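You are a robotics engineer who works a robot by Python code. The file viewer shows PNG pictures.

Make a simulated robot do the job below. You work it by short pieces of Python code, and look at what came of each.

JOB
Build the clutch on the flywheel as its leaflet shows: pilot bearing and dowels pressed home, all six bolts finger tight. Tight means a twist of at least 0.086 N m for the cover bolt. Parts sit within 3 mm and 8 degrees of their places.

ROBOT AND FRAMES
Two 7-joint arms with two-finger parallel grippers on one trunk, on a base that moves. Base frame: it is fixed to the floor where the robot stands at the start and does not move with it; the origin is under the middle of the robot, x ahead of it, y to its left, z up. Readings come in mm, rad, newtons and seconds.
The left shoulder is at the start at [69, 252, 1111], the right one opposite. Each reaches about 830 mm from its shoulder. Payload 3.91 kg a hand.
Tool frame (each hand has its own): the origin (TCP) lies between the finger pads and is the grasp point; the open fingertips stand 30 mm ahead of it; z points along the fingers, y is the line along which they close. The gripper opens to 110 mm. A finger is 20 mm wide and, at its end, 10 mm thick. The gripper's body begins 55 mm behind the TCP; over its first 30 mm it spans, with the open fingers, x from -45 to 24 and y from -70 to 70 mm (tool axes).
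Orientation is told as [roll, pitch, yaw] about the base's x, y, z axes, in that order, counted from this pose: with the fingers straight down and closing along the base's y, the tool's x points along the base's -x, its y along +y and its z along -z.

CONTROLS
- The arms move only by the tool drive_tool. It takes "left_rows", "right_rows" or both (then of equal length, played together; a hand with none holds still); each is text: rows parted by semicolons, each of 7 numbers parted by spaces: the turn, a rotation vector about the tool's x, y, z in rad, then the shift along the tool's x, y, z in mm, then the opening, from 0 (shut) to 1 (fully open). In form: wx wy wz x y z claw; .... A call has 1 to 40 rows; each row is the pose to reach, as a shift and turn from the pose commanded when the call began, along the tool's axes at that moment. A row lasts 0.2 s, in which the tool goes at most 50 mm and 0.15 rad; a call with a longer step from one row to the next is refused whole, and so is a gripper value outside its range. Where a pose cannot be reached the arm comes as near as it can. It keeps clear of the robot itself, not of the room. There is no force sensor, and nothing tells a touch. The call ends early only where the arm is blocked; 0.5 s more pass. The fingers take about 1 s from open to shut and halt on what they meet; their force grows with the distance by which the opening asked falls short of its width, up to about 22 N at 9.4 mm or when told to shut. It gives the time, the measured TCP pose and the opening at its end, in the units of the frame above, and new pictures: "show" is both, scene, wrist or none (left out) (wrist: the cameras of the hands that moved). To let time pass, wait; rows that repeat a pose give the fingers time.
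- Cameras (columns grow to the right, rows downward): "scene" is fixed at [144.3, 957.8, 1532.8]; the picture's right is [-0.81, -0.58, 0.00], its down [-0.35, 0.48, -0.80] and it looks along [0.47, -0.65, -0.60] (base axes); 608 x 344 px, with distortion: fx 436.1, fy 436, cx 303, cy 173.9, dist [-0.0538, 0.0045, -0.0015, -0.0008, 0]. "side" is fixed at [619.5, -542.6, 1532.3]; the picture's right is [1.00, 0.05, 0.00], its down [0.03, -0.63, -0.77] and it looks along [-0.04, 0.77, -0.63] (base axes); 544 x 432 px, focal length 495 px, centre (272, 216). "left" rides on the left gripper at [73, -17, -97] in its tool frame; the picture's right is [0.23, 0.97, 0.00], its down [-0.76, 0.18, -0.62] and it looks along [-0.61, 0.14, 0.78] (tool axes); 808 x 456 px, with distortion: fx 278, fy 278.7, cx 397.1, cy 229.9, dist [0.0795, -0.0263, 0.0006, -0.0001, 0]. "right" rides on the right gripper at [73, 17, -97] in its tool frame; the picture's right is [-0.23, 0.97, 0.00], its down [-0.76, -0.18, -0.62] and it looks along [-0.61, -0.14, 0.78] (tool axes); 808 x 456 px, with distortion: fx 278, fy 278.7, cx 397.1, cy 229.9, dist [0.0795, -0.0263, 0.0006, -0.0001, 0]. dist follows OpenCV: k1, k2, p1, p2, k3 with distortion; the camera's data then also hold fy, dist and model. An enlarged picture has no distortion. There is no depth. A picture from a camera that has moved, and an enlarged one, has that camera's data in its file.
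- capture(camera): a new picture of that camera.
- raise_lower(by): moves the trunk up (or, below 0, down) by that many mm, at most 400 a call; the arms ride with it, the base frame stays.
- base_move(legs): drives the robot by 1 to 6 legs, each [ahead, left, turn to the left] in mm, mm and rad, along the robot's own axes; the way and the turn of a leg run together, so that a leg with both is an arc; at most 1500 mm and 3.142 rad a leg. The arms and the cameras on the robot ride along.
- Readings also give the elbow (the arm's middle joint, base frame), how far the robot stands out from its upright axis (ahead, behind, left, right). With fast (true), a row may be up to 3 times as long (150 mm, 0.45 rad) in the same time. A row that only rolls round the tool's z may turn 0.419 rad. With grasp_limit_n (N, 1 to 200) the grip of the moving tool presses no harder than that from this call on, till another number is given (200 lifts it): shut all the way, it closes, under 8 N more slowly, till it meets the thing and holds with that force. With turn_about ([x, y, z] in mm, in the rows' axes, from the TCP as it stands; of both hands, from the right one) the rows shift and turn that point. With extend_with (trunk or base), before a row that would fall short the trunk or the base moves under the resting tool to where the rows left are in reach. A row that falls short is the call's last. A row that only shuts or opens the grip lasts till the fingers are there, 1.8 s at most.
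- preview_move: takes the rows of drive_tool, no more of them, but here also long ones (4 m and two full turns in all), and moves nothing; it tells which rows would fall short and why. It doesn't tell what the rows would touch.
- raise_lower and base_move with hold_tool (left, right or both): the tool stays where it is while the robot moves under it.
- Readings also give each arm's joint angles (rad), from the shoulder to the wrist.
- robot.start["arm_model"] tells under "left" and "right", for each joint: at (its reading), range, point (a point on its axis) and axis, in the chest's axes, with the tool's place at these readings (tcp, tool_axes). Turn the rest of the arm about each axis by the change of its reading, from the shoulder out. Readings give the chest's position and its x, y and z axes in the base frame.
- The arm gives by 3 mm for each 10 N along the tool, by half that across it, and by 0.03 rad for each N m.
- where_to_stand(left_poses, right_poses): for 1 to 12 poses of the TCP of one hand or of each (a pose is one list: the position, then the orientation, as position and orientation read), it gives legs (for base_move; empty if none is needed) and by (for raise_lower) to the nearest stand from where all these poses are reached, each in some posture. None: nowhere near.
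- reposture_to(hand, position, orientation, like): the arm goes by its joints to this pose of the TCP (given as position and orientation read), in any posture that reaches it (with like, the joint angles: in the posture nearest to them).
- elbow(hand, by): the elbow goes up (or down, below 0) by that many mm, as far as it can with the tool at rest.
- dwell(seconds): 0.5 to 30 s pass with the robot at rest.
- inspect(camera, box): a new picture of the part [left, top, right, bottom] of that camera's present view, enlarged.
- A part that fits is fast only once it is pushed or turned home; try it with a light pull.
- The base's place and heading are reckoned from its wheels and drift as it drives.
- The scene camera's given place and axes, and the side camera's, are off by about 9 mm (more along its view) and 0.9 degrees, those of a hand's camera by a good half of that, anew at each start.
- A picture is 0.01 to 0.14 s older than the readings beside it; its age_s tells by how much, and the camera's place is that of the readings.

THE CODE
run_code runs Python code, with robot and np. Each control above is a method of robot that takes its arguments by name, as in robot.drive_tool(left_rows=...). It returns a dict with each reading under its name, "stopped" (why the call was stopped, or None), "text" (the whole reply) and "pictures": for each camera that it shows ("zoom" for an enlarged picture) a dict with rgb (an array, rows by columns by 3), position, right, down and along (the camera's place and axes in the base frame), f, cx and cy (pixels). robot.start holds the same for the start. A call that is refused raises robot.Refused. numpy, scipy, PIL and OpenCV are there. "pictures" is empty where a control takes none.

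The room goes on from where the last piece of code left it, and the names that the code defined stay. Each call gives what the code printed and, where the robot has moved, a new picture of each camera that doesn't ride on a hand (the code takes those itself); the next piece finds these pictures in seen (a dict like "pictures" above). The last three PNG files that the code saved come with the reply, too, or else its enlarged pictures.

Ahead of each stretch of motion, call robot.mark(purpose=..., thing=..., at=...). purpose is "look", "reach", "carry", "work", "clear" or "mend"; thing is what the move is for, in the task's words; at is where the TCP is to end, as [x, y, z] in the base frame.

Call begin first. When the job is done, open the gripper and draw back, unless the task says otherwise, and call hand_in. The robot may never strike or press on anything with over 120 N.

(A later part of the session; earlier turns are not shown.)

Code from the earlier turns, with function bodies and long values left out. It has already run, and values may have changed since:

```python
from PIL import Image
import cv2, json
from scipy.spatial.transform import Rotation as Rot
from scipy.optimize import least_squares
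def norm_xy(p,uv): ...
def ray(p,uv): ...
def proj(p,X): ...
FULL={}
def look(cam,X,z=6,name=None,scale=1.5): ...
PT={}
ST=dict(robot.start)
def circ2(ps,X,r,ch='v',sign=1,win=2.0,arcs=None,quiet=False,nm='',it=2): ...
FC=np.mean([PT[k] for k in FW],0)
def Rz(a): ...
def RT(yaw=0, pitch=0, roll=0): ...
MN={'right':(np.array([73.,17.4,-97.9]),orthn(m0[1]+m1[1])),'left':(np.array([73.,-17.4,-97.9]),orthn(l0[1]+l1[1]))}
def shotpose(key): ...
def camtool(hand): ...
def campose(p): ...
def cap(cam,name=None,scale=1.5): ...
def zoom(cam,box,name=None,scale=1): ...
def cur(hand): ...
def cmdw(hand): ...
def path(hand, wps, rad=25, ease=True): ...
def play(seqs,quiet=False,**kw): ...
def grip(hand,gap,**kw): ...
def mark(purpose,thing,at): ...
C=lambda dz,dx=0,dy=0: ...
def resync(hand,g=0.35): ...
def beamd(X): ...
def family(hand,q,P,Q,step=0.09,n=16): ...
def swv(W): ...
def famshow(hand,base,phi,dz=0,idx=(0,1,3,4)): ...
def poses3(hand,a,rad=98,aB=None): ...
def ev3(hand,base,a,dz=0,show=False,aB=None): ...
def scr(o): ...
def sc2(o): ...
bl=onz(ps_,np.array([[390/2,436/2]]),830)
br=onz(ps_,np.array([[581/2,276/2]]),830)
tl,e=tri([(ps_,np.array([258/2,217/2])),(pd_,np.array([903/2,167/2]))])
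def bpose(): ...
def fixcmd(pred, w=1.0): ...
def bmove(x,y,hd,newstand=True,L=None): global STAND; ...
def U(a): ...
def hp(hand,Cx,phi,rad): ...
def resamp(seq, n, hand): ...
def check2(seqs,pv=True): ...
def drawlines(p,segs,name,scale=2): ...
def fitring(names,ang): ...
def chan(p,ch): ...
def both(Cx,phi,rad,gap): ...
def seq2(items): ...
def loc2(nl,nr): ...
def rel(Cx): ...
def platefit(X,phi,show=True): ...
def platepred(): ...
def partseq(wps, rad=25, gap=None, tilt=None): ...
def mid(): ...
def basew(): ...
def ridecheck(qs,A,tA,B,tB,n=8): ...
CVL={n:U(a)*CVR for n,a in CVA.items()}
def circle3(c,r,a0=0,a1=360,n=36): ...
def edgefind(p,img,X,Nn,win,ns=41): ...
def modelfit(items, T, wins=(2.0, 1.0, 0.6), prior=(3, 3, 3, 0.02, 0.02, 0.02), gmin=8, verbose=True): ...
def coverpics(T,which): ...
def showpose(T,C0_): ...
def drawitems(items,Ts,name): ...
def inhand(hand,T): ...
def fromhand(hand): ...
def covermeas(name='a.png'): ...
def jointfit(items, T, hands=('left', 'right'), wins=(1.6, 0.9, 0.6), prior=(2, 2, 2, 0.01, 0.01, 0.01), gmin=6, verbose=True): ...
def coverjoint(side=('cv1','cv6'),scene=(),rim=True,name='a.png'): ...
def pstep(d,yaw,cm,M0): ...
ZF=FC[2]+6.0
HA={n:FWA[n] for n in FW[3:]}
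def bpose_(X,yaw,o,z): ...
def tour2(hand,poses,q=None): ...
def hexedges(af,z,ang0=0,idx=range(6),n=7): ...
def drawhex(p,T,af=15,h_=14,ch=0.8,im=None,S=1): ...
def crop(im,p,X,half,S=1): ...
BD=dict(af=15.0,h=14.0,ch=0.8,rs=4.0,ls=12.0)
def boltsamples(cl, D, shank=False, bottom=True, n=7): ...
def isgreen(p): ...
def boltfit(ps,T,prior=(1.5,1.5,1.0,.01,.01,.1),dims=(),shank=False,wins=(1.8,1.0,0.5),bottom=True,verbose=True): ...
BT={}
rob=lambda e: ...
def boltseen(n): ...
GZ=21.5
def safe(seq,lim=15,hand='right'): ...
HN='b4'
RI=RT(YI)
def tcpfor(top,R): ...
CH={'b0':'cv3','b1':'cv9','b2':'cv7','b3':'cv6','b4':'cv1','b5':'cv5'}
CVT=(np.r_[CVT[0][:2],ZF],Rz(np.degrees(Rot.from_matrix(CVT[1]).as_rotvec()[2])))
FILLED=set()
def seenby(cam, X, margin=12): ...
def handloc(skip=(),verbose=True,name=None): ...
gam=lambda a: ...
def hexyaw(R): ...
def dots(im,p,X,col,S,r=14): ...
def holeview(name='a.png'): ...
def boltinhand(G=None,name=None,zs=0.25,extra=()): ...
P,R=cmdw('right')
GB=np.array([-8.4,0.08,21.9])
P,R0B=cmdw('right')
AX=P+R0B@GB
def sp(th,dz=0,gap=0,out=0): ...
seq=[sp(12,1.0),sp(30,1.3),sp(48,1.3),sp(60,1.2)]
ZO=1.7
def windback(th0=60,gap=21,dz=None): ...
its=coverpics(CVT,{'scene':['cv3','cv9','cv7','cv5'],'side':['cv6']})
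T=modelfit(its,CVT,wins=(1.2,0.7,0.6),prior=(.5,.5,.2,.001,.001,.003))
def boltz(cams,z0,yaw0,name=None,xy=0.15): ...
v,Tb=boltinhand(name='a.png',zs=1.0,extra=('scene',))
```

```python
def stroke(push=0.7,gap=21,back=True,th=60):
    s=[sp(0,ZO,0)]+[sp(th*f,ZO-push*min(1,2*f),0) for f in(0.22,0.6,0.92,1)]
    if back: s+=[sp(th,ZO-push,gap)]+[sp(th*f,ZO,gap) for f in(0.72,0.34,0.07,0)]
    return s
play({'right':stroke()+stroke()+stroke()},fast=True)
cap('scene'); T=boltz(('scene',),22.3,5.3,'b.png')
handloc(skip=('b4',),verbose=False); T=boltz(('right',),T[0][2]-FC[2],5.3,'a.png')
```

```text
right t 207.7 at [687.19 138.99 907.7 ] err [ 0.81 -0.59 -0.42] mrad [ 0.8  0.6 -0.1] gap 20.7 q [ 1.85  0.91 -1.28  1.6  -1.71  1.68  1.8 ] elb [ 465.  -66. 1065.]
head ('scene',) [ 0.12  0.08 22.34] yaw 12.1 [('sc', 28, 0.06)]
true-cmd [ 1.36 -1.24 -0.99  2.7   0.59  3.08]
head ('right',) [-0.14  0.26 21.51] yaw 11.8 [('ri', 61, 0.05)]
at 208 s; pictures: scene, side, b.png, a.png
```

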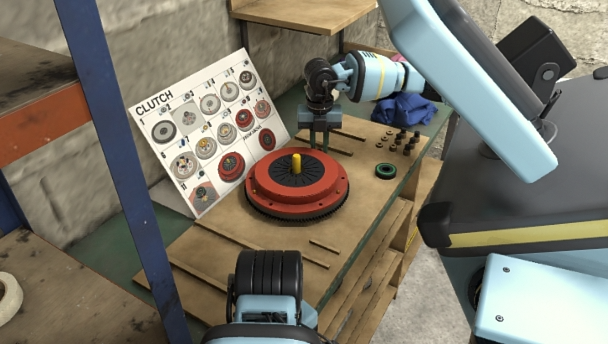

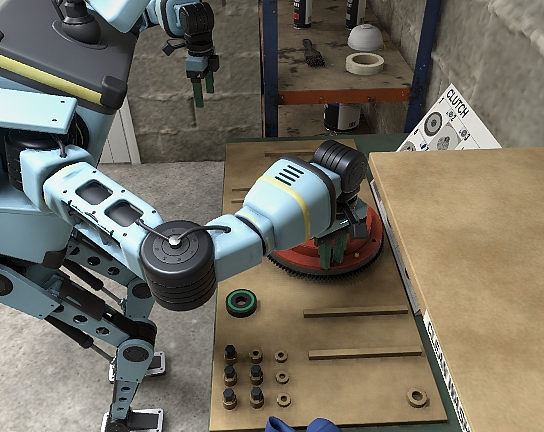

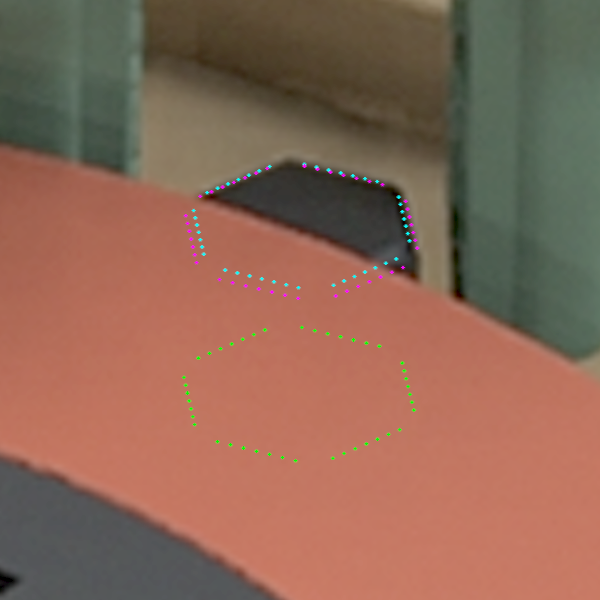

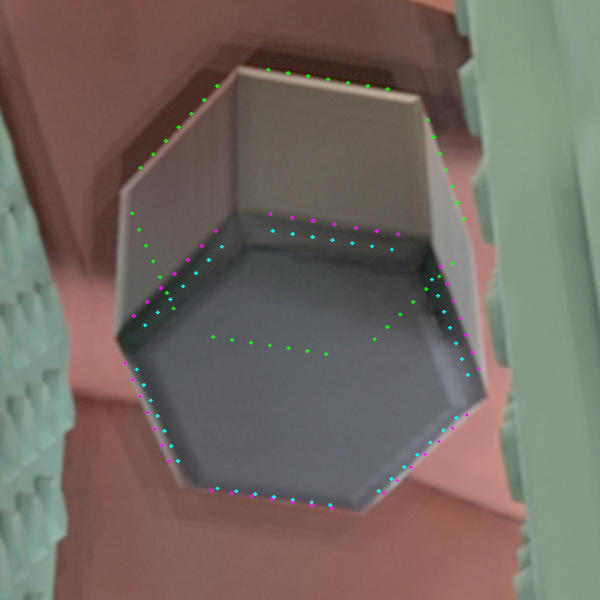

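```python
for i in range(2):
    play({'right':stroke(0.5)*4},fast=True)
    cap('scene'); T=boltz(('scene',),T[0][2]-FC[2]-0.5,10,'b.png')
handloc(skip=('b4',),verbose=False); T2=boltz(('right',),T[0][2]-FC[2]-0.5,10,'a.png')
```

```text
right t 217.8 at [688.19 138.19 907.8 ] err [ 1.81 -1.39 -0.32] mrad [-1.1 -2.   0.9] gap 20.7 q [ 1.85  0.91 -1.28  1.59 -1.71  1.68  1.8 ] elb [ 465.  -66. 1065.]
head ('scene',) [ 0.14  0.08 21.51] yaw 12.0 [('sc', 24, 0.07)]
right t 227.9 at [687.59 137.19 907.3 ] err [ 1.21 -2.39 -0.82] mrad [-4.3 -4.3 -0.1] gap 20.7 q [ 1.84  0.91 -1.26  1.6  -1.72  1.69  1.8 ] elb [ 466.  -67. 1066.]
head ('scene',) [ 0.13  0.09 20.68] yaw 12.4 [('sc', 21, 0.06)]
true-cmd [ 1.38 -1.99 -0.92  0.52 -3.2   0.12]
head ('right',) [-0.13  0.26 19.82] yaw 11.5 [('ri', 61, 0.05)]
at 228 s; pictures: scene, side, b.png, a.png
```

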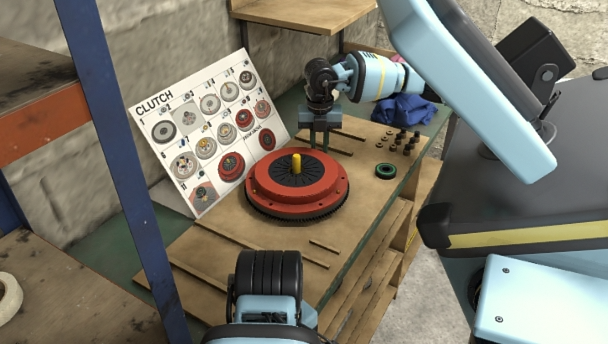

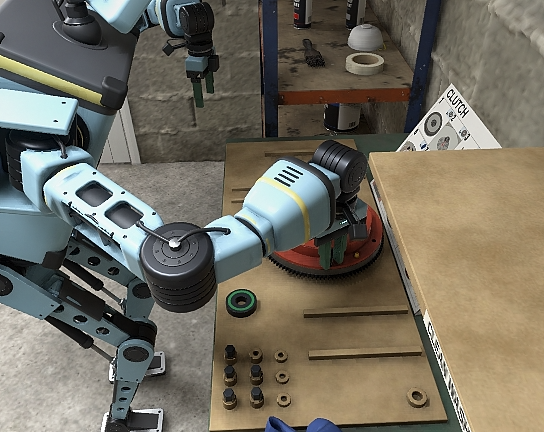

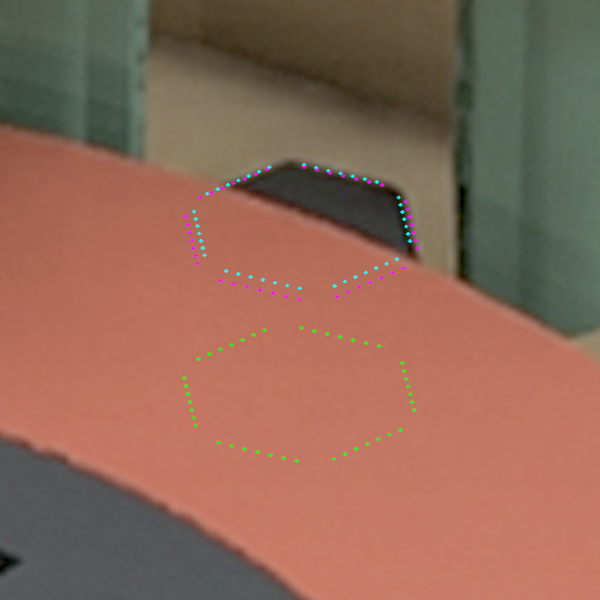

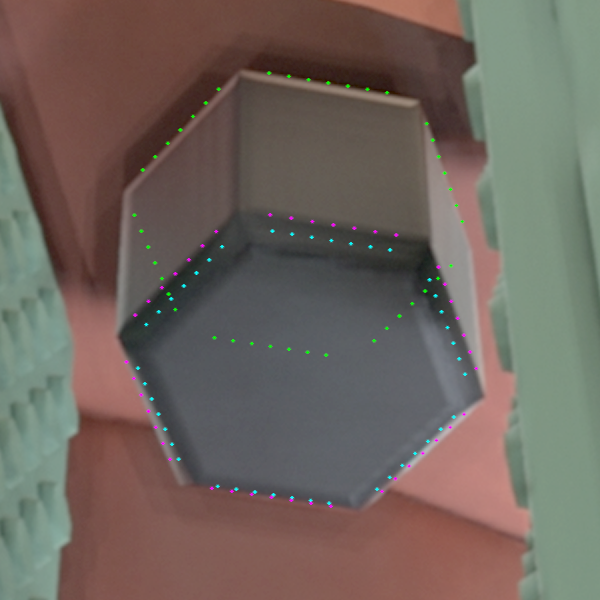

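```python
def ingrip(name=None,guess=0):
    cap('right'); P,R=cur('right'); G=np.array([GB[0],0,GZ]); pb=look('right',P+R@(G+[0,0,6]),6); Rb=R@np.diag([1.,-1,-1]); best=None
    for g0 in((guess,) if np.isscalar(guess) else guess):
        T=boltfit([pb],(P+R@G,Rb@Rz(g0)),prior=(1.,0.7,0.4,.003,.003,.15),wins=(1.3,0.7,0.45),verbose=False); q=boltfit.q[0]
        sc=(q[2] or 9)/max(q[1],1)
        if best is None or sc<best[0]: best=(sc,T,q)
    T=best[1]; a=(hexyaw(Rb.T@T[1])+30)%60-30
    print('lag behind the fingers %.1f deg'%a,'in tool',R.T@(T[0]-P),best[2],'gap',ST['right_finger_gap'])
    if name: Image.fromarray(gam(crop(drawhex(pb,T,14.8,13.55,0.5,S=2),pb,T[0]-[0,0,6],300,2))).save(name)
    return a
GZ=22.0
for k in range(4):
    play({'right':stroke(0.5,back=False)},fast=True)
    a=ingrip('a.png',(0,15,30,45))
    if abs(a)>3 or ST['right_finger_gap']>14.4: break
    play({'right':windback()},fast=True,quiet=True)
    cap('scene'); T=boltz(('scene',),T[0][2]-FC[2]-0.2,6,'b.png')
print(k)
```

```text
right t 229.6 at [680.09 137.19 907.7 ] err [ 2.07 -1.53  0.08] mrad [-2.7  1.3  0.1] gap 13.9 q [ 1.79  0.92 -1.22  1.64 -1.73  1.71  2.86] elb [ 461.  -74. 1062.]
lag behind the fingers 4.1 deg in tool [-8.62  0.12 21.77] ('ri', 39, 0.03) gap 13.9
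0
at 230 s; pictures: scene, side, a.png
```

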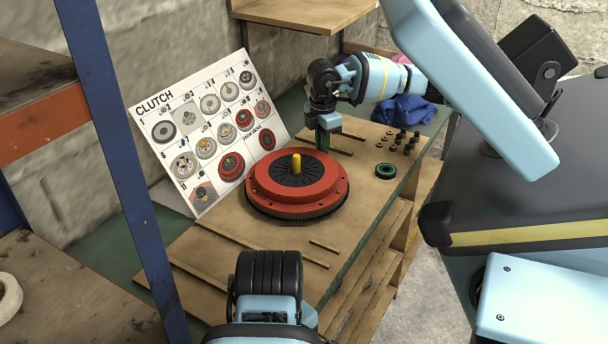

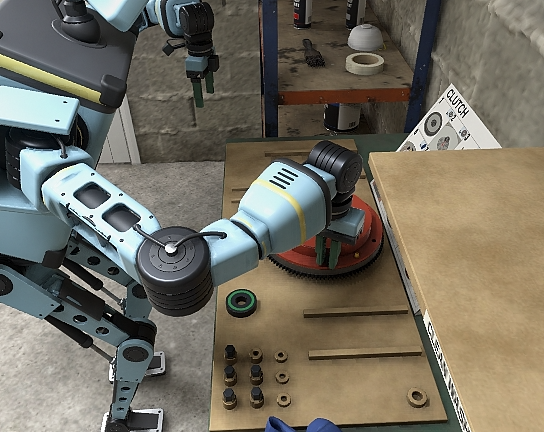

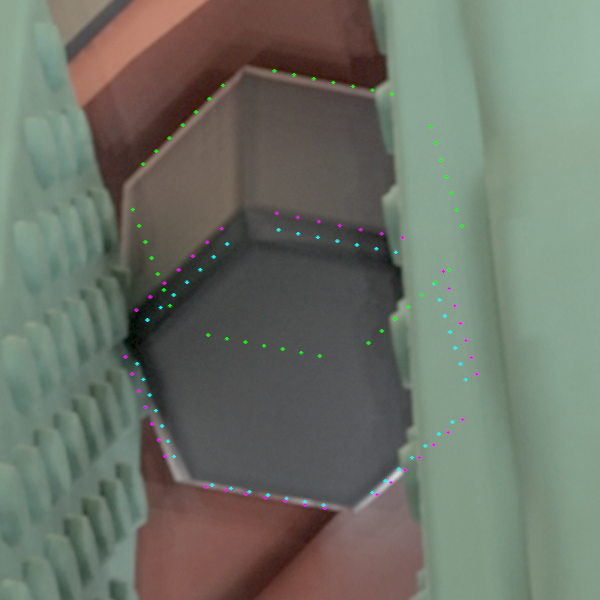

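```python
for k in range(4):
    play({'right':windback()},fast=True,quiet=True)
    cap('scene'); T=boltz(('scene',),T[0][2]-FC[2]-0.2,9,'b.png')
    play({'right':stroke(0.5,back=False)},fast=True)
    a=ingrip('a.png',(0,15,30,45))
    if abs(a)>8 or ST['right_finger_gap']>14.5: break
print(k)
```

```text
head ('scene',) [ 0.13  0.09 20.48] yaw 10.8 [('sc', 21, 0.05)]
right t 233.2 at [677.99 136.79 908.  ] err [-0.03 -1.93  0.38] mrad [ 0.9 -0.4  1.1] gap 14.0 q [ 1.81  0.92 -1.24  1.64 -1.72  1.7   2.86] elb [ 461.  -72. 1061.]
lag behind the fingers 3.1 deg in tool [-8.16  0.02 22.03] ('ri', 37, 0.03) gap 14.0
head ('scene',) [ 0.15  0.1  20.28] yaw 10.6 [('sc', 22, 0.09)]
right t 236.6 at [678.99 136.79 907.5 ] err [ 0.97 -1.93 -0.12] mrad [ 1.7  1.4 -2.9] gap 13.8 q [ 1.82  0.92 -1.25  1.63 -1.71  1.7   2.87] elb [ 460.  -69. 1060.]
lag behind the fingers 3.0 deg in tool [-8.34  0.06 22.22] ('ri', 37, 0.03) gap 13.8
head ('scene',) [ 0.15  0.1  20.08] yaw 8.0 [('sc', 20, 0.03)]
right t 240.2 at [679.09 136.99 908.3 ] err [ 1.07 -1.73  0.68] mrad [-2.5 -5.5  0.1] gap 14.0 q [ 1.8   0.92 -1.22  1.64 -1.74  1.71  2.87] elb [ 457.  -72. 1059.]
lag behind the fingers 2.1 deg in tool [-7.87  0.12 22.32] ('ri', 38, 0.03) gap 14.0
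head ('scene',) [ 0.16  0.11 19.87] yaw 8.0 [('sc', 21, 0.07)]
right t 243.5 at [679.69 137.69 907.8 ] err [ 1.67 -1.03  0.18] mrad [ 0.1 -2.2  2.1] gap 13.9 q [ 1.82  0.92 -1.24  1.64 -1.72  1.7   2.86] elb [ 457.  -76. 1061.]
lag behind the fingers 1.9 deg in tool [-7.81  0.07 22.31] ('ri', 38, 0.04) gap 13.9
3
at 244 s; pictures: scene, side, b.png, a.png
```

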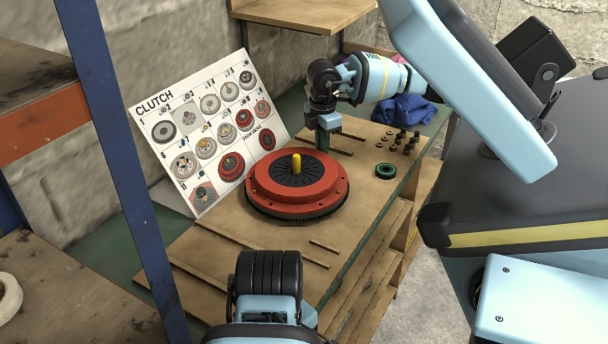

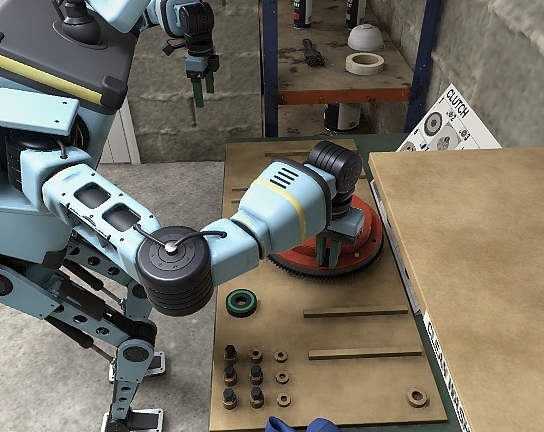

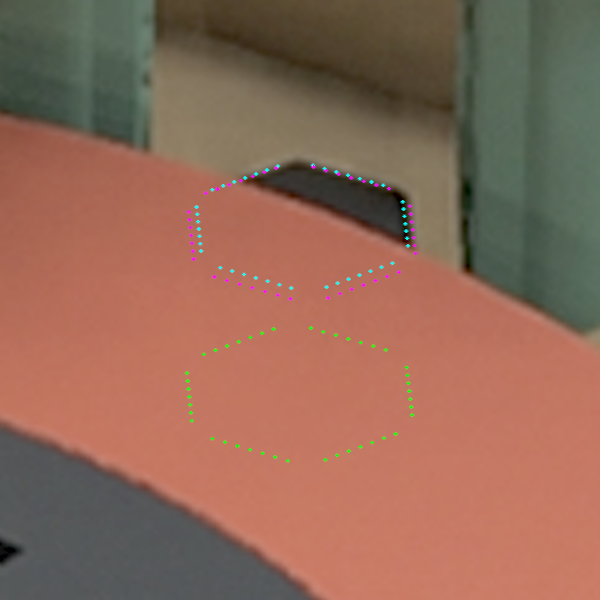

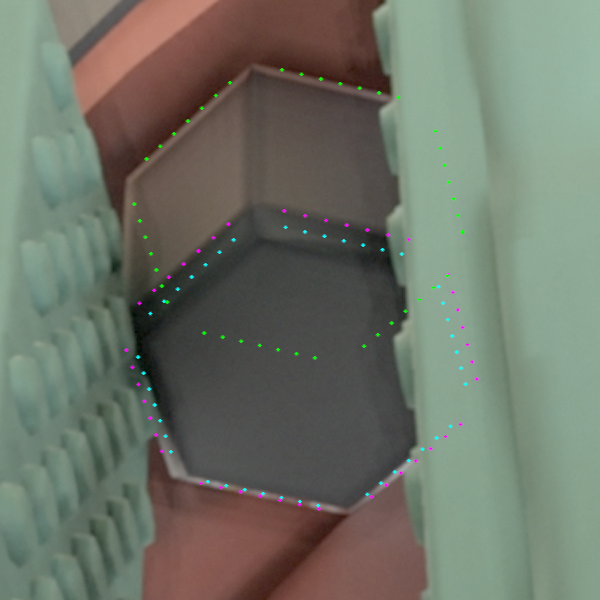

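```python
for k in range(3):
    play({'right':windback()},fast=True,quiet=True)
    cap('scene'); T=boltz(('scene',),T[0][2]-FC[2]-0.2,8,'b.png')
    play({'right':stroke(0.5,back=False)},fast=True)
    a=ingrip('a.png',(0,15,30,45))
    if abs(a)>6 or ST['right_finger_gap']>14.4: break
print(k)
```

```text
head ('scene',) [ 0.16  0.11 19.67] yaw 8.3 [('sc', 18, 0.04)]
right t 246.9 at [678.49 137.09 908.3 ] err [ 0.47 -1.63  0.68] mrad [-1.4  1.7  0.1] gap 13.8 q [ 1.81  0.92 -1.23  1.63 -1.73  1.71  2.86] elb [ 461.  -72. 1060.]
lag behind the fingers 2.0 deg in tool [-7.71  0.13 22.76] ('ri', 38, 0.04) gap 13.8
head ('scene',) [ 0.11  0.08 19.42] yaw 8.9 [('sc', 21, 0.04)]
right t 250.1 at [677.19 132.69 908.3 ] err [-0.83 -6.03  0.68] mrad [-9.5  3.3 -6.9] gap 12.2 q [ 1.83  0.93 -1.26  1.64 -1.72  1.7   2.87] elb [ 458.  -72. 1066.]
lag behind the fingers -2.7 deg in tool [-8.64  0.27 21.61] ('ri', 27, 0.09) gap 12.2
head ('scene',) [ 0.06  0.04 19.37] yaw -5.6 [('sc', 17, 0.04)]
right t 253.6 at [677.19 132.99 907.6 ] err [-0.83 -5.73 -0.02] mrad [-11.7   3.2  -4.9] gap 12.4 q [ 1.83  0.93 -1.25  1.64 -1.72  1.71  2.87] elb [ 461.  -71. 1064.]
lag behind the fingers -3.3 deg in tool [-8.78  0.17 22.2 ] ('ri', 22, 0.05) gap 12.4
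2
at 254 s; pictures: scene, side, b.png, a.png
```

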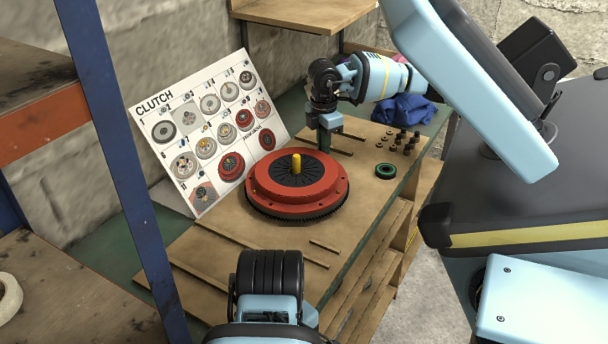

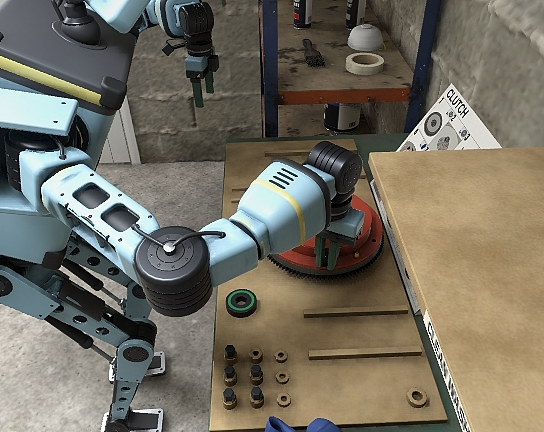

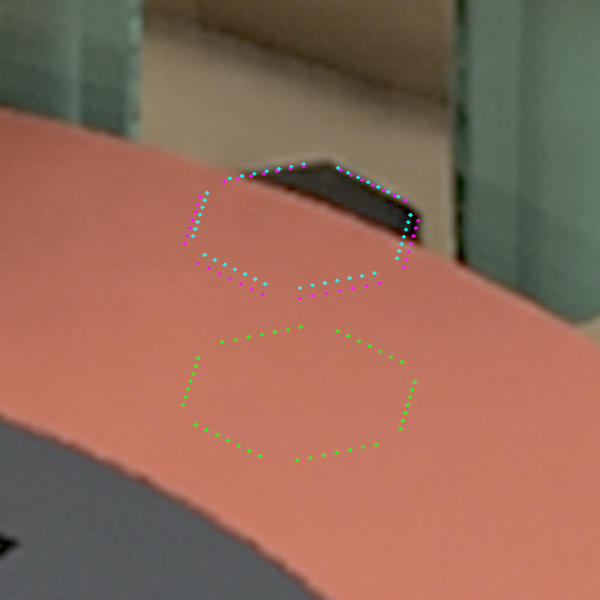

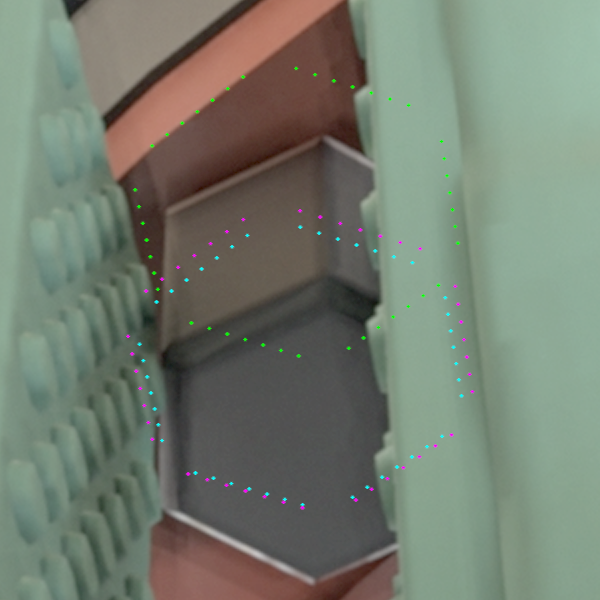

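```python
LN=np.cross(br-bl,tl-bl); LN/=np.linalg.norm(LN)
def hit(c,d):
    # first surface met: cover top, flange, leaflet or board
    out=np.full((len(d),3),np.nan); best=np.full(len(d),1e9)
    for z,r0,r1 in((ZF+26.8,0,100),(ZF,106,126),(831.6,150,1e4)):
        t=(z-c[2])/d[:,2]; X=c+d*t[:,None]; r=np.linalg.norm(X[:,:2]-FC[:2],axis=1); ok=(t>0)&(t<best)&(r>r0)&(r<r1)
        if z<840: ok&=(X[:,0]>500-(X[:,1]+176)*0.091)&(X[:,0]<800)&(X[:,1]>-150)&(X[:,1]<660)
        out[ok]=X[ok]; best[ok]=t[ok]
    t=((bl-c)@LN)/(d@LN); X=c+d*t[:,None]; ok=(t>0)&(t<best)&(X[:,2]>835)&(X[:,2]<1080)&(X[:,1]>85)&(X[:,1]<480); out[ok]=X[ok]
    return out
def tiles():
    cap('right'); return [zoom('right',b) for b in([0,0,330,186],[0,150,330,336],[470,0,800,186],[470,120,800,306],[240,0,570,186])]
def springback(A_,B_):
    P,R=shotpose(A_[0]['shot']); c,Rc=campose(A_[0]); XX=[];NN=[]
    for a,b in zip(A_,B_):
        ga,gb=[cv2.GaussianBlur(cv2.cvtColor(p['rgb'],cv2.COLOR_RGB2GRAY),(0,0),1.0).astype('f4') for p in(a,b)]
        ga,gb=[np.clip(128+160*np.log((g_+4)/(cv2.GaussianBlur(g_,(0,0),12)+4)),0,255).astype('u1') for g_ in(ga,gb)]
        u=cv2.goodFeaturesToTrack(ga,150,0.08,12,blockSize=9)
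        if u is None: continue
        w,st,er=cv2.calcOpticalFlowPyrLK(ga,gb,u,None,winSize=(25,25),maxLevel=3); u2,st2,_=cv2.calcOpticalFlowPyrLK(gb,ga,w,None,winSize=(25,25),maxLevel=3)
        ok=(st[:,0]>0)&(st2[:,0]>0)&(np.linalg.norm(u2-u,axis=2)[:,0]<0.3); u=u[ok,0]+.5; w=w[ok,0]+.5
        if len(u)==0: continue
        X=hit(*ray(a,u)); ok=~np.isnan(X[:,0]); X=X[ok]; w=w[ok]
        if len(X)==0: continue
        fa=dict(FULL['right']); fa['shot']=a['shot']; uv=proj(fa,X); uu,vv=uv.T
        edge=np.where(uu<130,400,np.where(uu<180,375-(uu-130)*1.5,np.where(uu<620,300-(uu-180)*0.168,np.where(uu<690,226+(uu-620),296))))
        ok=(vv<edge-10)&~((uu>295)&(uu<490)&(vv>140)); XX.append(X[ok]); NN.append(norm_xy(b,w[ok]) if ok.any() else np.zeros((0,2)))
    X=np.vstack(XX); N_=np.vstack(NN); ct,Rt=camtool('right')
    def res(x):
        R2=R@Rot.from_rotvec(x[3:]).as_matrix(); Y=(X-(P+R@x[:3]+R2@ct))@(R2@Rt); return ((Y[:,:2]/Y[:,2:]-N_)*278/0.1).ravel()
    s=least_squares(res,np.zeros(6),loss='soft_l1',x_scale=[1,1,1,.005,.005,.005]); s=least_squares(res,s.x,loss='cauchy',x_scale=[1,1,1,.005,.005,.005]); x=s.x
    F=x[:2]/0.15; M=x[5]/0.03; tau=M-(GB[0]*F[1]-GB[1]*F[0])/1000
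    print('spring-back in tool: mm',x[:3].round(2),'mrad',(x[3:]*1e3).round(1),'n',len(X),'mad px %.2f'%(np.median(abs(s.fun))*0.1),'-> force',F.round(1),'twist on bolt %.3f N m'%tau)
    return x
A_=tiles()
mark('clear','cover bolt',cmdw('right')[0]+[0,0,35])
grip('right',23)
B_=tiles(); x=springback(A_,B_)
cap('right','a.png'); ingrip('b.png',(0,15,30,45))
```

```text
right t 254.3 at [678.99 138.49 908.3 ] err [ 0.97 -0.23  0.68] mrad [-3.2  2.6  4.1] gap 23.3 q [ 1.82  0.92 -1.25  1.63 -1.72  1.7   2.86] elb [ 463.  -71. 1064.]
spring-back in tool: mm [-5.38 -0.02  0.76] mrad [-0.9 -9.3  2.5] n 21 mad px 0.03 -> force [-35.8  -0.1] twist on bolt 0.079 N m
lag behind the fingers -14.6 deg in tool [-7.64  0.29 22.21] ('ri', 70, 0.03) gap 23.3
at 254 s; pictures: scene, side, a.png, b.png
```

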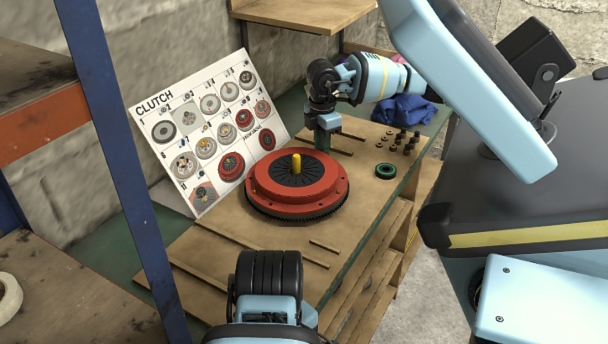

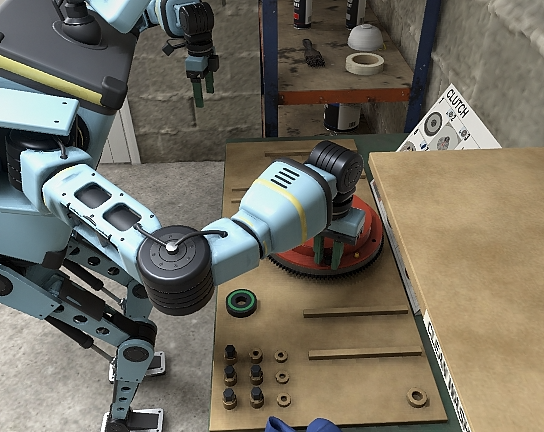

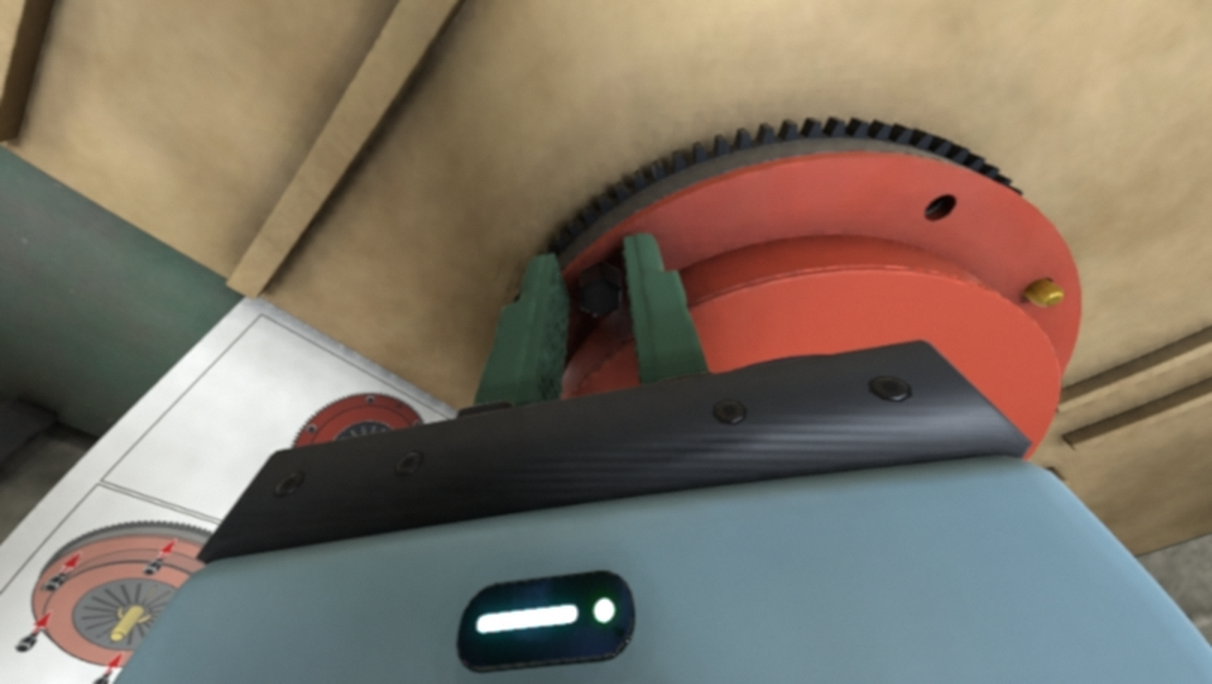

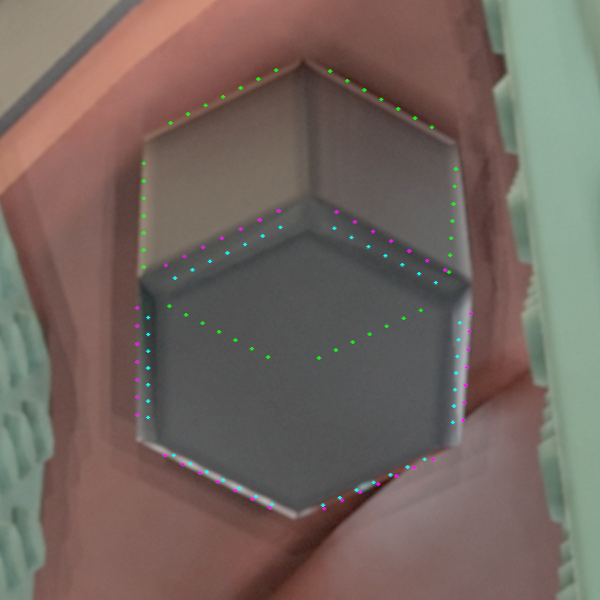

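```python
FILLED.add('b4'); DONE={'b4':1094.6}
def reachbolt(n,yaw,o,via=None,zc=None):
    resync('right',0.0); P0,R0=cmdw('right'); Pb,Rb=bpose_(PT[n],yaw,o,902)
    out=np.r_[U(HA[HN])[:2]*2,0]; up=P0+out+[0,0,28]
    w=Rot.from_matrix(R0.T@Rb).as_rotvec()
    if w[2]>0.3: w=w*(1-2*np.pi/np.linalg.norm(w))
    Rm=lambda f:R0@Rot.from_rotvec(w*f).as_matrix()
    via=via or [np.r_[(up+(Pb-up)*0.35)[:2],up[2]+2]]
    wps=[(up,R0,24,16)]+[(v,Rm((i+1)/(len(via)+1)*0.85),24,42) for i,v in enumerate(via)]+[(Pb,Rb,24,38)]
    seq=path('right',wps,rad=22,wmax=0.27); safe(seq)
    mark('reach','cover bolt',Pb-[0,0,17]); play({'right':seq},fast=True)
reachbolt('B1',-174.7,7.3)
cap('side'); cap('scene')
X=np.r_[PT['b4'][:2],FC[2]+19.7]; ps=[look(c,X-[0,0,4],8) for c in('side','scene')]
BDs=dict(BD); BD.update(af=14.6,h=13.75,ch=0.7)
T=boltfit(ps,(X,Rz(-9)),prior=(1,1,1.,.001,.001,.1),wins=(1.2,0.7,0.5)); print(T[0]-PT['b4']); BD.update(BDs)
Image.fromarray(gam(np.hstack([crop(drawhex(p,T,14.6,13.75,0.7,S=4),p,T[0]-[0,0,6],300,4) for p in ps]))).save('a.png')
for n in('dA','dB','dC'):
    X=PT[n]+[0,0,14]; ps=[look(c,X,8) for c in('side','scene')]
    try: Y,r,cs=circ2(ps,X,2.2,'v',0,0.9,quiet=True); print(n,Y-PT[n],[round(c['r'],2) for c in cs],[round(c['mad'],2) for c in cs])
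    except Exception as e: print(n,e)
its=coverpics(CVT,{'scene':['cv3','cv9','cv7','cv5'],'side':['cv6','cv5']})
its+=[(look('scene',C(33),6),*circle3([0,0,26.85],70.3,0,360,80),1),(look('side',C(33),6),*circle3([0,0,26.85],70.3,-90,80,60),1)]
T=modelfit(its,CVT,wins=(1.2,0.7,0.6),prior=(.5,.5,.5,.001,.001,.003)); showpose(T,FC)
look('side',C(15),5,'b.png',2);
```

```text
rows 11 clear of shelf 39 post 522 joint margin 0.13 err 0 q [ 1.84  1.68 -1.4   2.09 -1.58  1.5   0.51] elbow [ 253. -201. 1115.] 
right t 256.9 at [522.66 -51.98 901.  ] err [-0.19  1.   -1.  ] mrad [-4.6 -4.5  2.9] gap 23.3 q [ 1.65  1.68 -1.24  2.1  -1.58  1.47  0.51] elb [ 255. -200. 1125.]
bolt [682.99 144.69 884.88] yaw -9.9 tilt [0. 0.] [('si', 73, 0.12), ('sc', 16, 0.04)] {}
[ 0.09  0.26 19.8 ]
dA [-0.14  0.6  14.  ] [np.float64(2.44), np.float64(2.64)] [np.float64(0.24), np.float64(0.06)]
dB [-0.07 -0.13 14.58] [np.float64(2.37), np.float64(1.83)] [np.float64(0.08), np.float64(0.11)]
dC [ 0.21 -0.17 14.16] [np.float64(2.19), np.float64(2.02)] [np.float64(0.05), np.float64(0.06)]
fit [(36, -0.09, 0.1), (36, -0.03, 0.05), (36, -0.06, 0.08), (35, -0.14, 0.14), (36, 0.0, 0.06), (36, 0.01, 0.04), (77, -0.04, 0.09), (60, -0.05, 0.06)]
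centre [-0.26  0.87  5.98] tilt mrad [-0.37  0.37] yaw deg 0.21
at 257 s; pictures: scene, side, a.png, b.png
```

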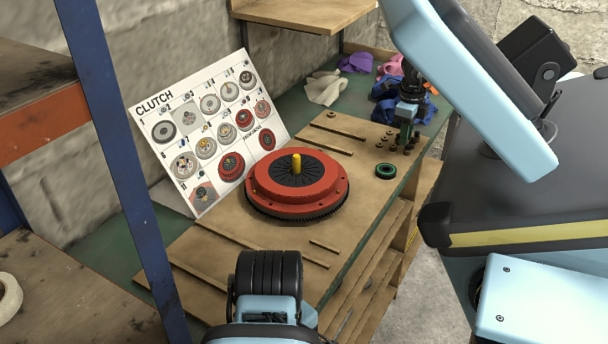

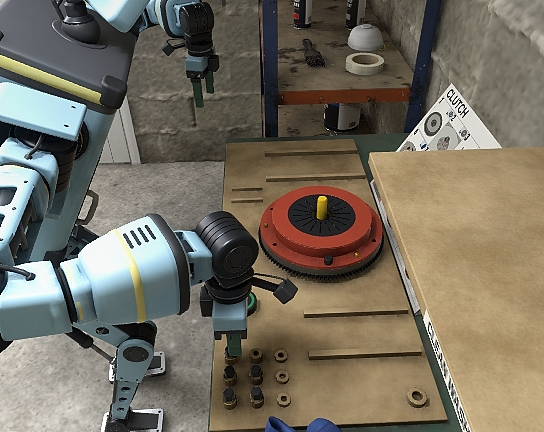

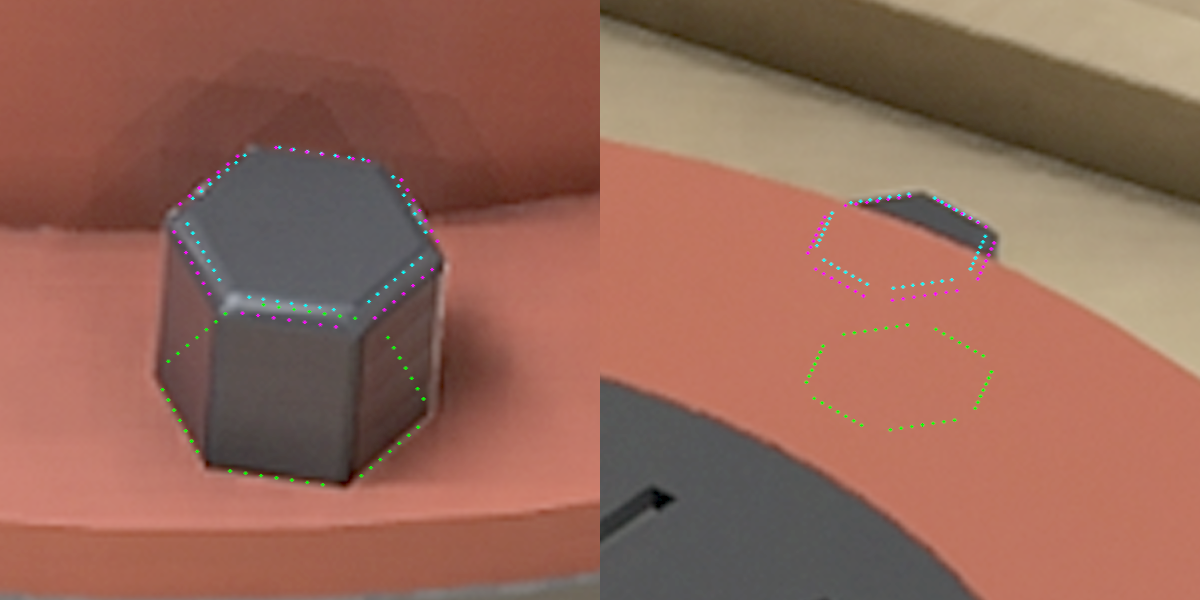

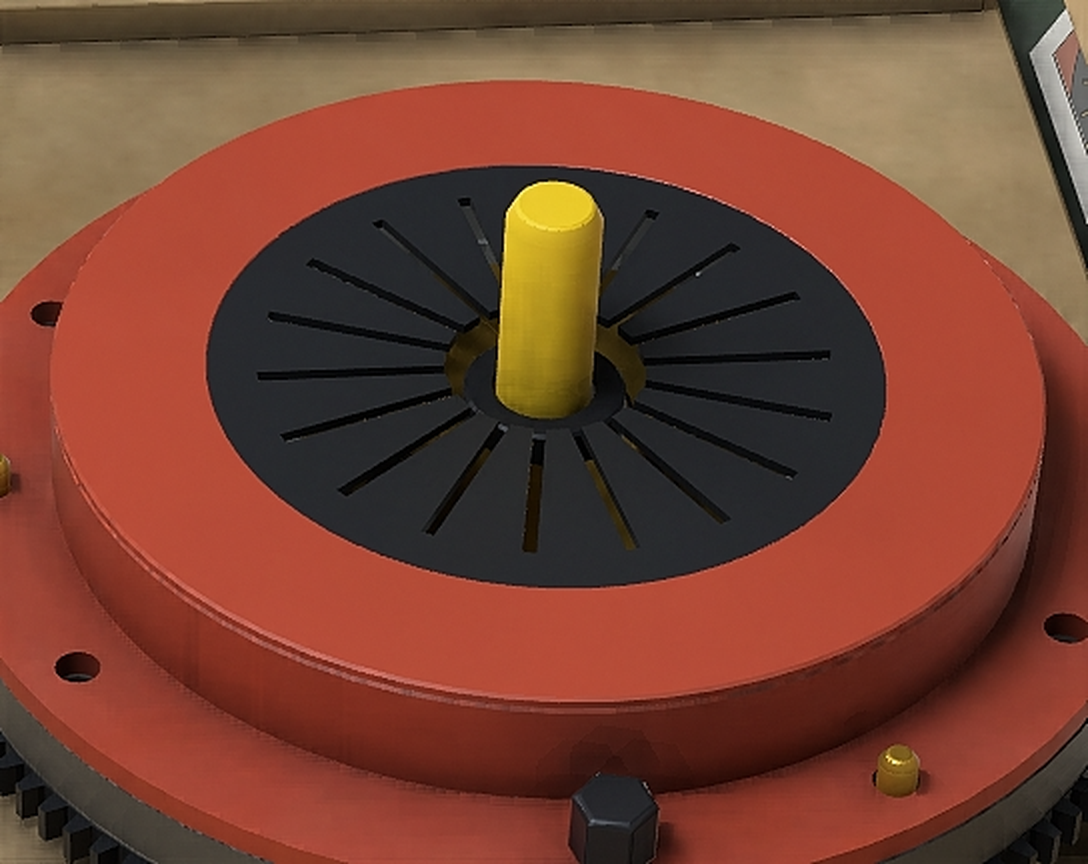

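```python
CVT=(np.r_[FC[:2]+[-0.26,0.85],ZF],Rz(0.21)); HP={n:CVT[0]+CVT[1]@CVL[m] for n,m in CH.items()}
def pickbolt(n,o):
    global GB
    cap('right'); T=boltfit([look('right',BT[n][0]-[0,0,5],6)],BT[n],prior=(1.5,1.5,0.6,.003,.003,.03),verbose=False); P,R=cur('right'); v=R.T@(T[0]-P); print('seen in tool',v,'world d',T[0]-BT[n][0],boltfit.q)
    assert abs(v[0]+o)<4 and abs(v[1])<3.5 and boltfit.q[0][1]>30 and boltfit.q[0][2]<0.12
    P,R=cmdw('right'); Pg=P+R@(v-[-o,0,22.0])
    play({'right':[(Pg+[0,0,7],R,24/110),(Pg,R,22/110),(Pg,R,0)]})
    cap('right'); P,R=cur('right'); G=np.array([-o,0,22.0]); Rb=R@np.diag([1.,-1,-1])
    T=boltfit([look('right',P+R@(G+[0,0,6]),6,'a.png',1)],(P+R@G,Rb),prior=(1.5,0.3,0.5,.003,.003,.03),verbose=False); GB=R.T@(T[0]-P); print('gripped',GB,boltfit.q,'gap',ST['right_finger_gap'])
    assert 13.2<ST['right_finger_gap']<14.5
def carrybolt(hn,yaw,via=None,lim=15):
    global HN,RI
    HN=hn; RI=RT(yaw); resync('right',0.3); P0,R0=cmdw('right')
    Ph=tcpfor(np.r_[PT[HN][:2],ZF+31.5+4.5],RI)
    w=Rot.from_matrix(R0.T@RI).as_rotvec(); Rm=lambda f:R0@Rot.from_rotvec(w*f).as_matrix()
    via=via or [Ph+np.r_[(P0-Ph)[:2]*0.2,13]]
    wps=[(P0+[0,0,26],R0,None,16)]+[(v,Rm((i+1)/len(via)),None,42) for i,v in enumerate(via)]+[(Ph+[0,0,9],RI,None,28),(Ph,RI,None,14)]
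    seq=path('right',wps,rad=14); safe(seq,lim)
    mark('carry','cover bolt',Ph-[0,0,19]); play({'right':seq})
pickbolt('B1',7.3)
```

```text
seen in tool [-10.15   0.03  40.06] world d [-3.32  0.07 -2.04] [('ri', 61, 0.04)]
right t 258.0 at [520.66 -52.28 884.4 ] err [0.64 0.99 0.46] mrad [-6.8 -2.6  2.9] gap 13.8 q [ 1.62  1.69 -1.27  2.1  -1.61  1.41  0.51] elb [ 256. -198. 1121.]
gripped [-6.48 -0.19 22.12] [('ri', 41, 0.03)] gap 13.8
at 258 s; pictures: scene, side, a.png
```

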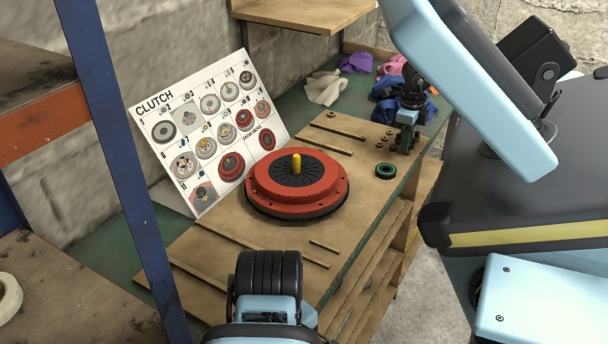

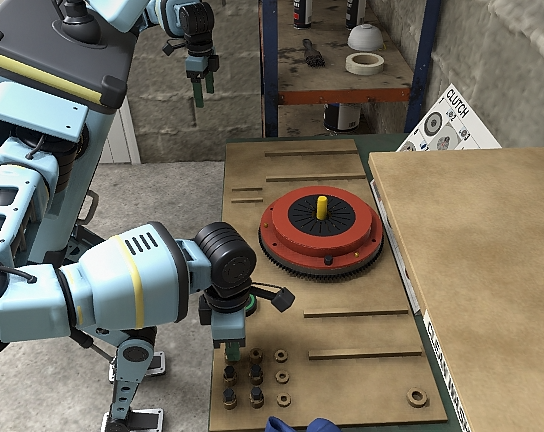

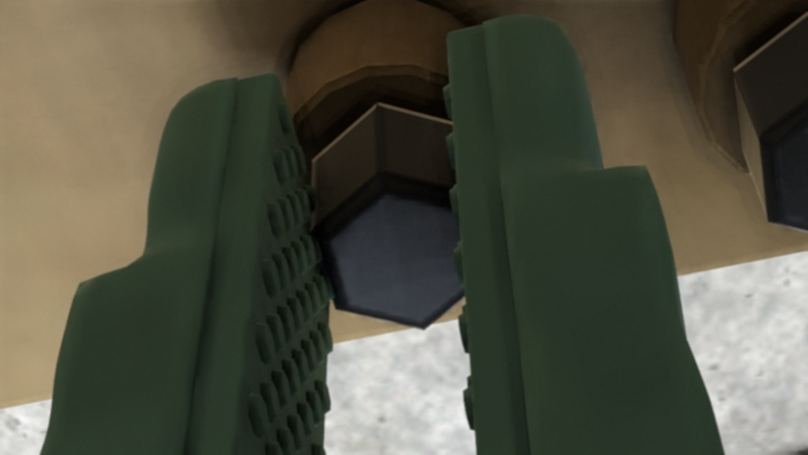

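```python
GB=np.array([-6.1,0,21.3])
carrybolt('b3',-174.7,via=[np.array([700,95,925.]),np.array([778,185,936.])])
handloc(skip=('b3',),name='c.png')
def hoverfit(cams=('side','scene'),zs=0.8,name='b.png'):
    P,R=cur('right'); Rb=R@np.diag([1.,-1,-1]); ps=[look('right',P+R@(GB+[0,0,12]),6)]
    for c in cams: cap(c); ps.append(look(c,P+R@(GB+[0,0,14]),8))
    T=boltfit(ps,(P+R@GB,Rb),prior=(1.,0.3,zs,.003,.003,.03),wins=(1.2,0.7,0.45),shank=True,verbose=False); v=R.T@(T[0]-P); ims=[]
    for i,p in enumerate(ps):
        S=2 if i==0 else 4; im=drawhex(p,T,14.8,13.55,0.5,S=S)
        for L_ in(22,27,31.5): dots(im,p,circle3([0,0,-L_],4.0,n=24)[0]@T[1].T+T[0],(255,255,0),S)
        dots(im,p,circle3(HP[HN],4.55,n=24)[0],(255,255,255),S); ims.append(crop(im,p,T[0]-[0,0,17],280,S))
    Image.fromarray(gam(np.hstack(ims))).save(name)
    print('bolt in tool',v,'off hole',T[0]-PT[HN],boltfit.q); return v,T
v,Tb=hoverfit()
```

```text
rows 13 clear of shelf 11 post 474 joint margin 0.30 err 0 q [ 2.    0.51 -1.39  0.99 -1.71  1.66  0.56] elbow [ 522.   49. 1095.] 
Traceback (most recent call last):
  File "code174", line 2, in <module>
    carrybolt('b3',-174.7,via=[np.array([700,95,925.]),np.array([778,185,936.])])
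    ~~~~~~~~~^^^^^^^^^^^^^^^^^^^^^^^^^^^^^^^^^^^^^^^^^^^^^^^^^^^^^^^^^^^^^^^^^^^^
  File "code173", line 18, in carrybolt
    seq=path('right',wps,rad=14); safe(seq,lim)
                                  ~~~~^^^^^^^^^
  File "code154", line 2, in safe
    q,ms,mp=check(hand,seq,pv=False); assert ms>lim and mp>lim,(ms,mp)
                                             ^^^^^^^^^^^^^^^^^
AssertionError: (np.float64(10.766503466734562), np.float64(473.7928183548009))
at 258 s; pictures: none, as the robot has not moved
```

```python
carrybolt('b3',-174.7,via=[np.array([655,110,934.]),np.array([770,190,941.])])
handloc(skip=('b3',),name='c.png')
def hoverfit(cams=('side','scene'),zs=0.8,name='b.png'):
    P,R=cur('right'); Rb=R@np.diag([1.,-1,-1]); ps=[look('right',P+R@(GB+[0,0,12]),6)]
    for c in cams: cap(c); ps.append(look(c,P+R@(GB+[0,0,14]),8))
    T=boltfit(ps,(P+R@GB,Rb),prior=(1.,0.3,zs,.003,.003,.03),wins=(1.2,0.7,0.45),shank=True,verbose=False); v=R.T@(T[0]-P); ims=[]
    for i,p in enumerate(ps):
        S=2 if i==0 else 4; im=drawhex(p,T,14.8,13.55,0.5,S=S)
        for L_ in(22,27,31.5): dots(im,p,circle3([0,0,-L_],4.0,n=24)[0]@T[1].T+T[0],(255,255,0),S)
        dots(im,p,circle3(HP[HN],4.55,n=24)[0],(255,255,255),S); ims.append(crop(im,p,T[0]-[0,0,17],280,S))
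    Image.fromarray(gam(np.hstack(ims))).save(name)
    print('bolt in tool',v,'off hole',T[0]-PT[HN],boltfit.q); return v,T
v,Tb=hoverfit()
```

```text
rows 13 clear of shelf 21 post 474 joint margin 0.28 err 0 q [ 2.01  0.51 -1.41  0.99 -1.69  1.65  0.56] elbow [ 522.   49. 1097.] 
right t 261.0 at [781.6  209.07 929.9 ] err [-1.91 -2.76  1.51] mrad [ 0.5 -5.   4.9] gap 13.8 q [ 1.96  0.5  -1.27  1.   -1.79  1.71  0.55] elb [ 525.   52. 1083.]
fit [('riw', 36, -0.05, 0.06), ('riw', 24, -0.01, 0.05), ('riw', 40, 0.02, 0.12)]
d [[ -3.85   0.94  -4.29  23.25 -28.82 -24.66]]
true-cmd [ -5.35  -1.65  -2.64  24.57 -31.77 -19.7 ]
bolt in tool [-6.03 -0.1  21.14] off hole [-4.62 -0.91 39.34] [('ri', 44, 0.04), ('si', 40, 0.2), ('sc', 17, 0.28)]
at 261 s; pictures: scene, side, c.png, b.png
```

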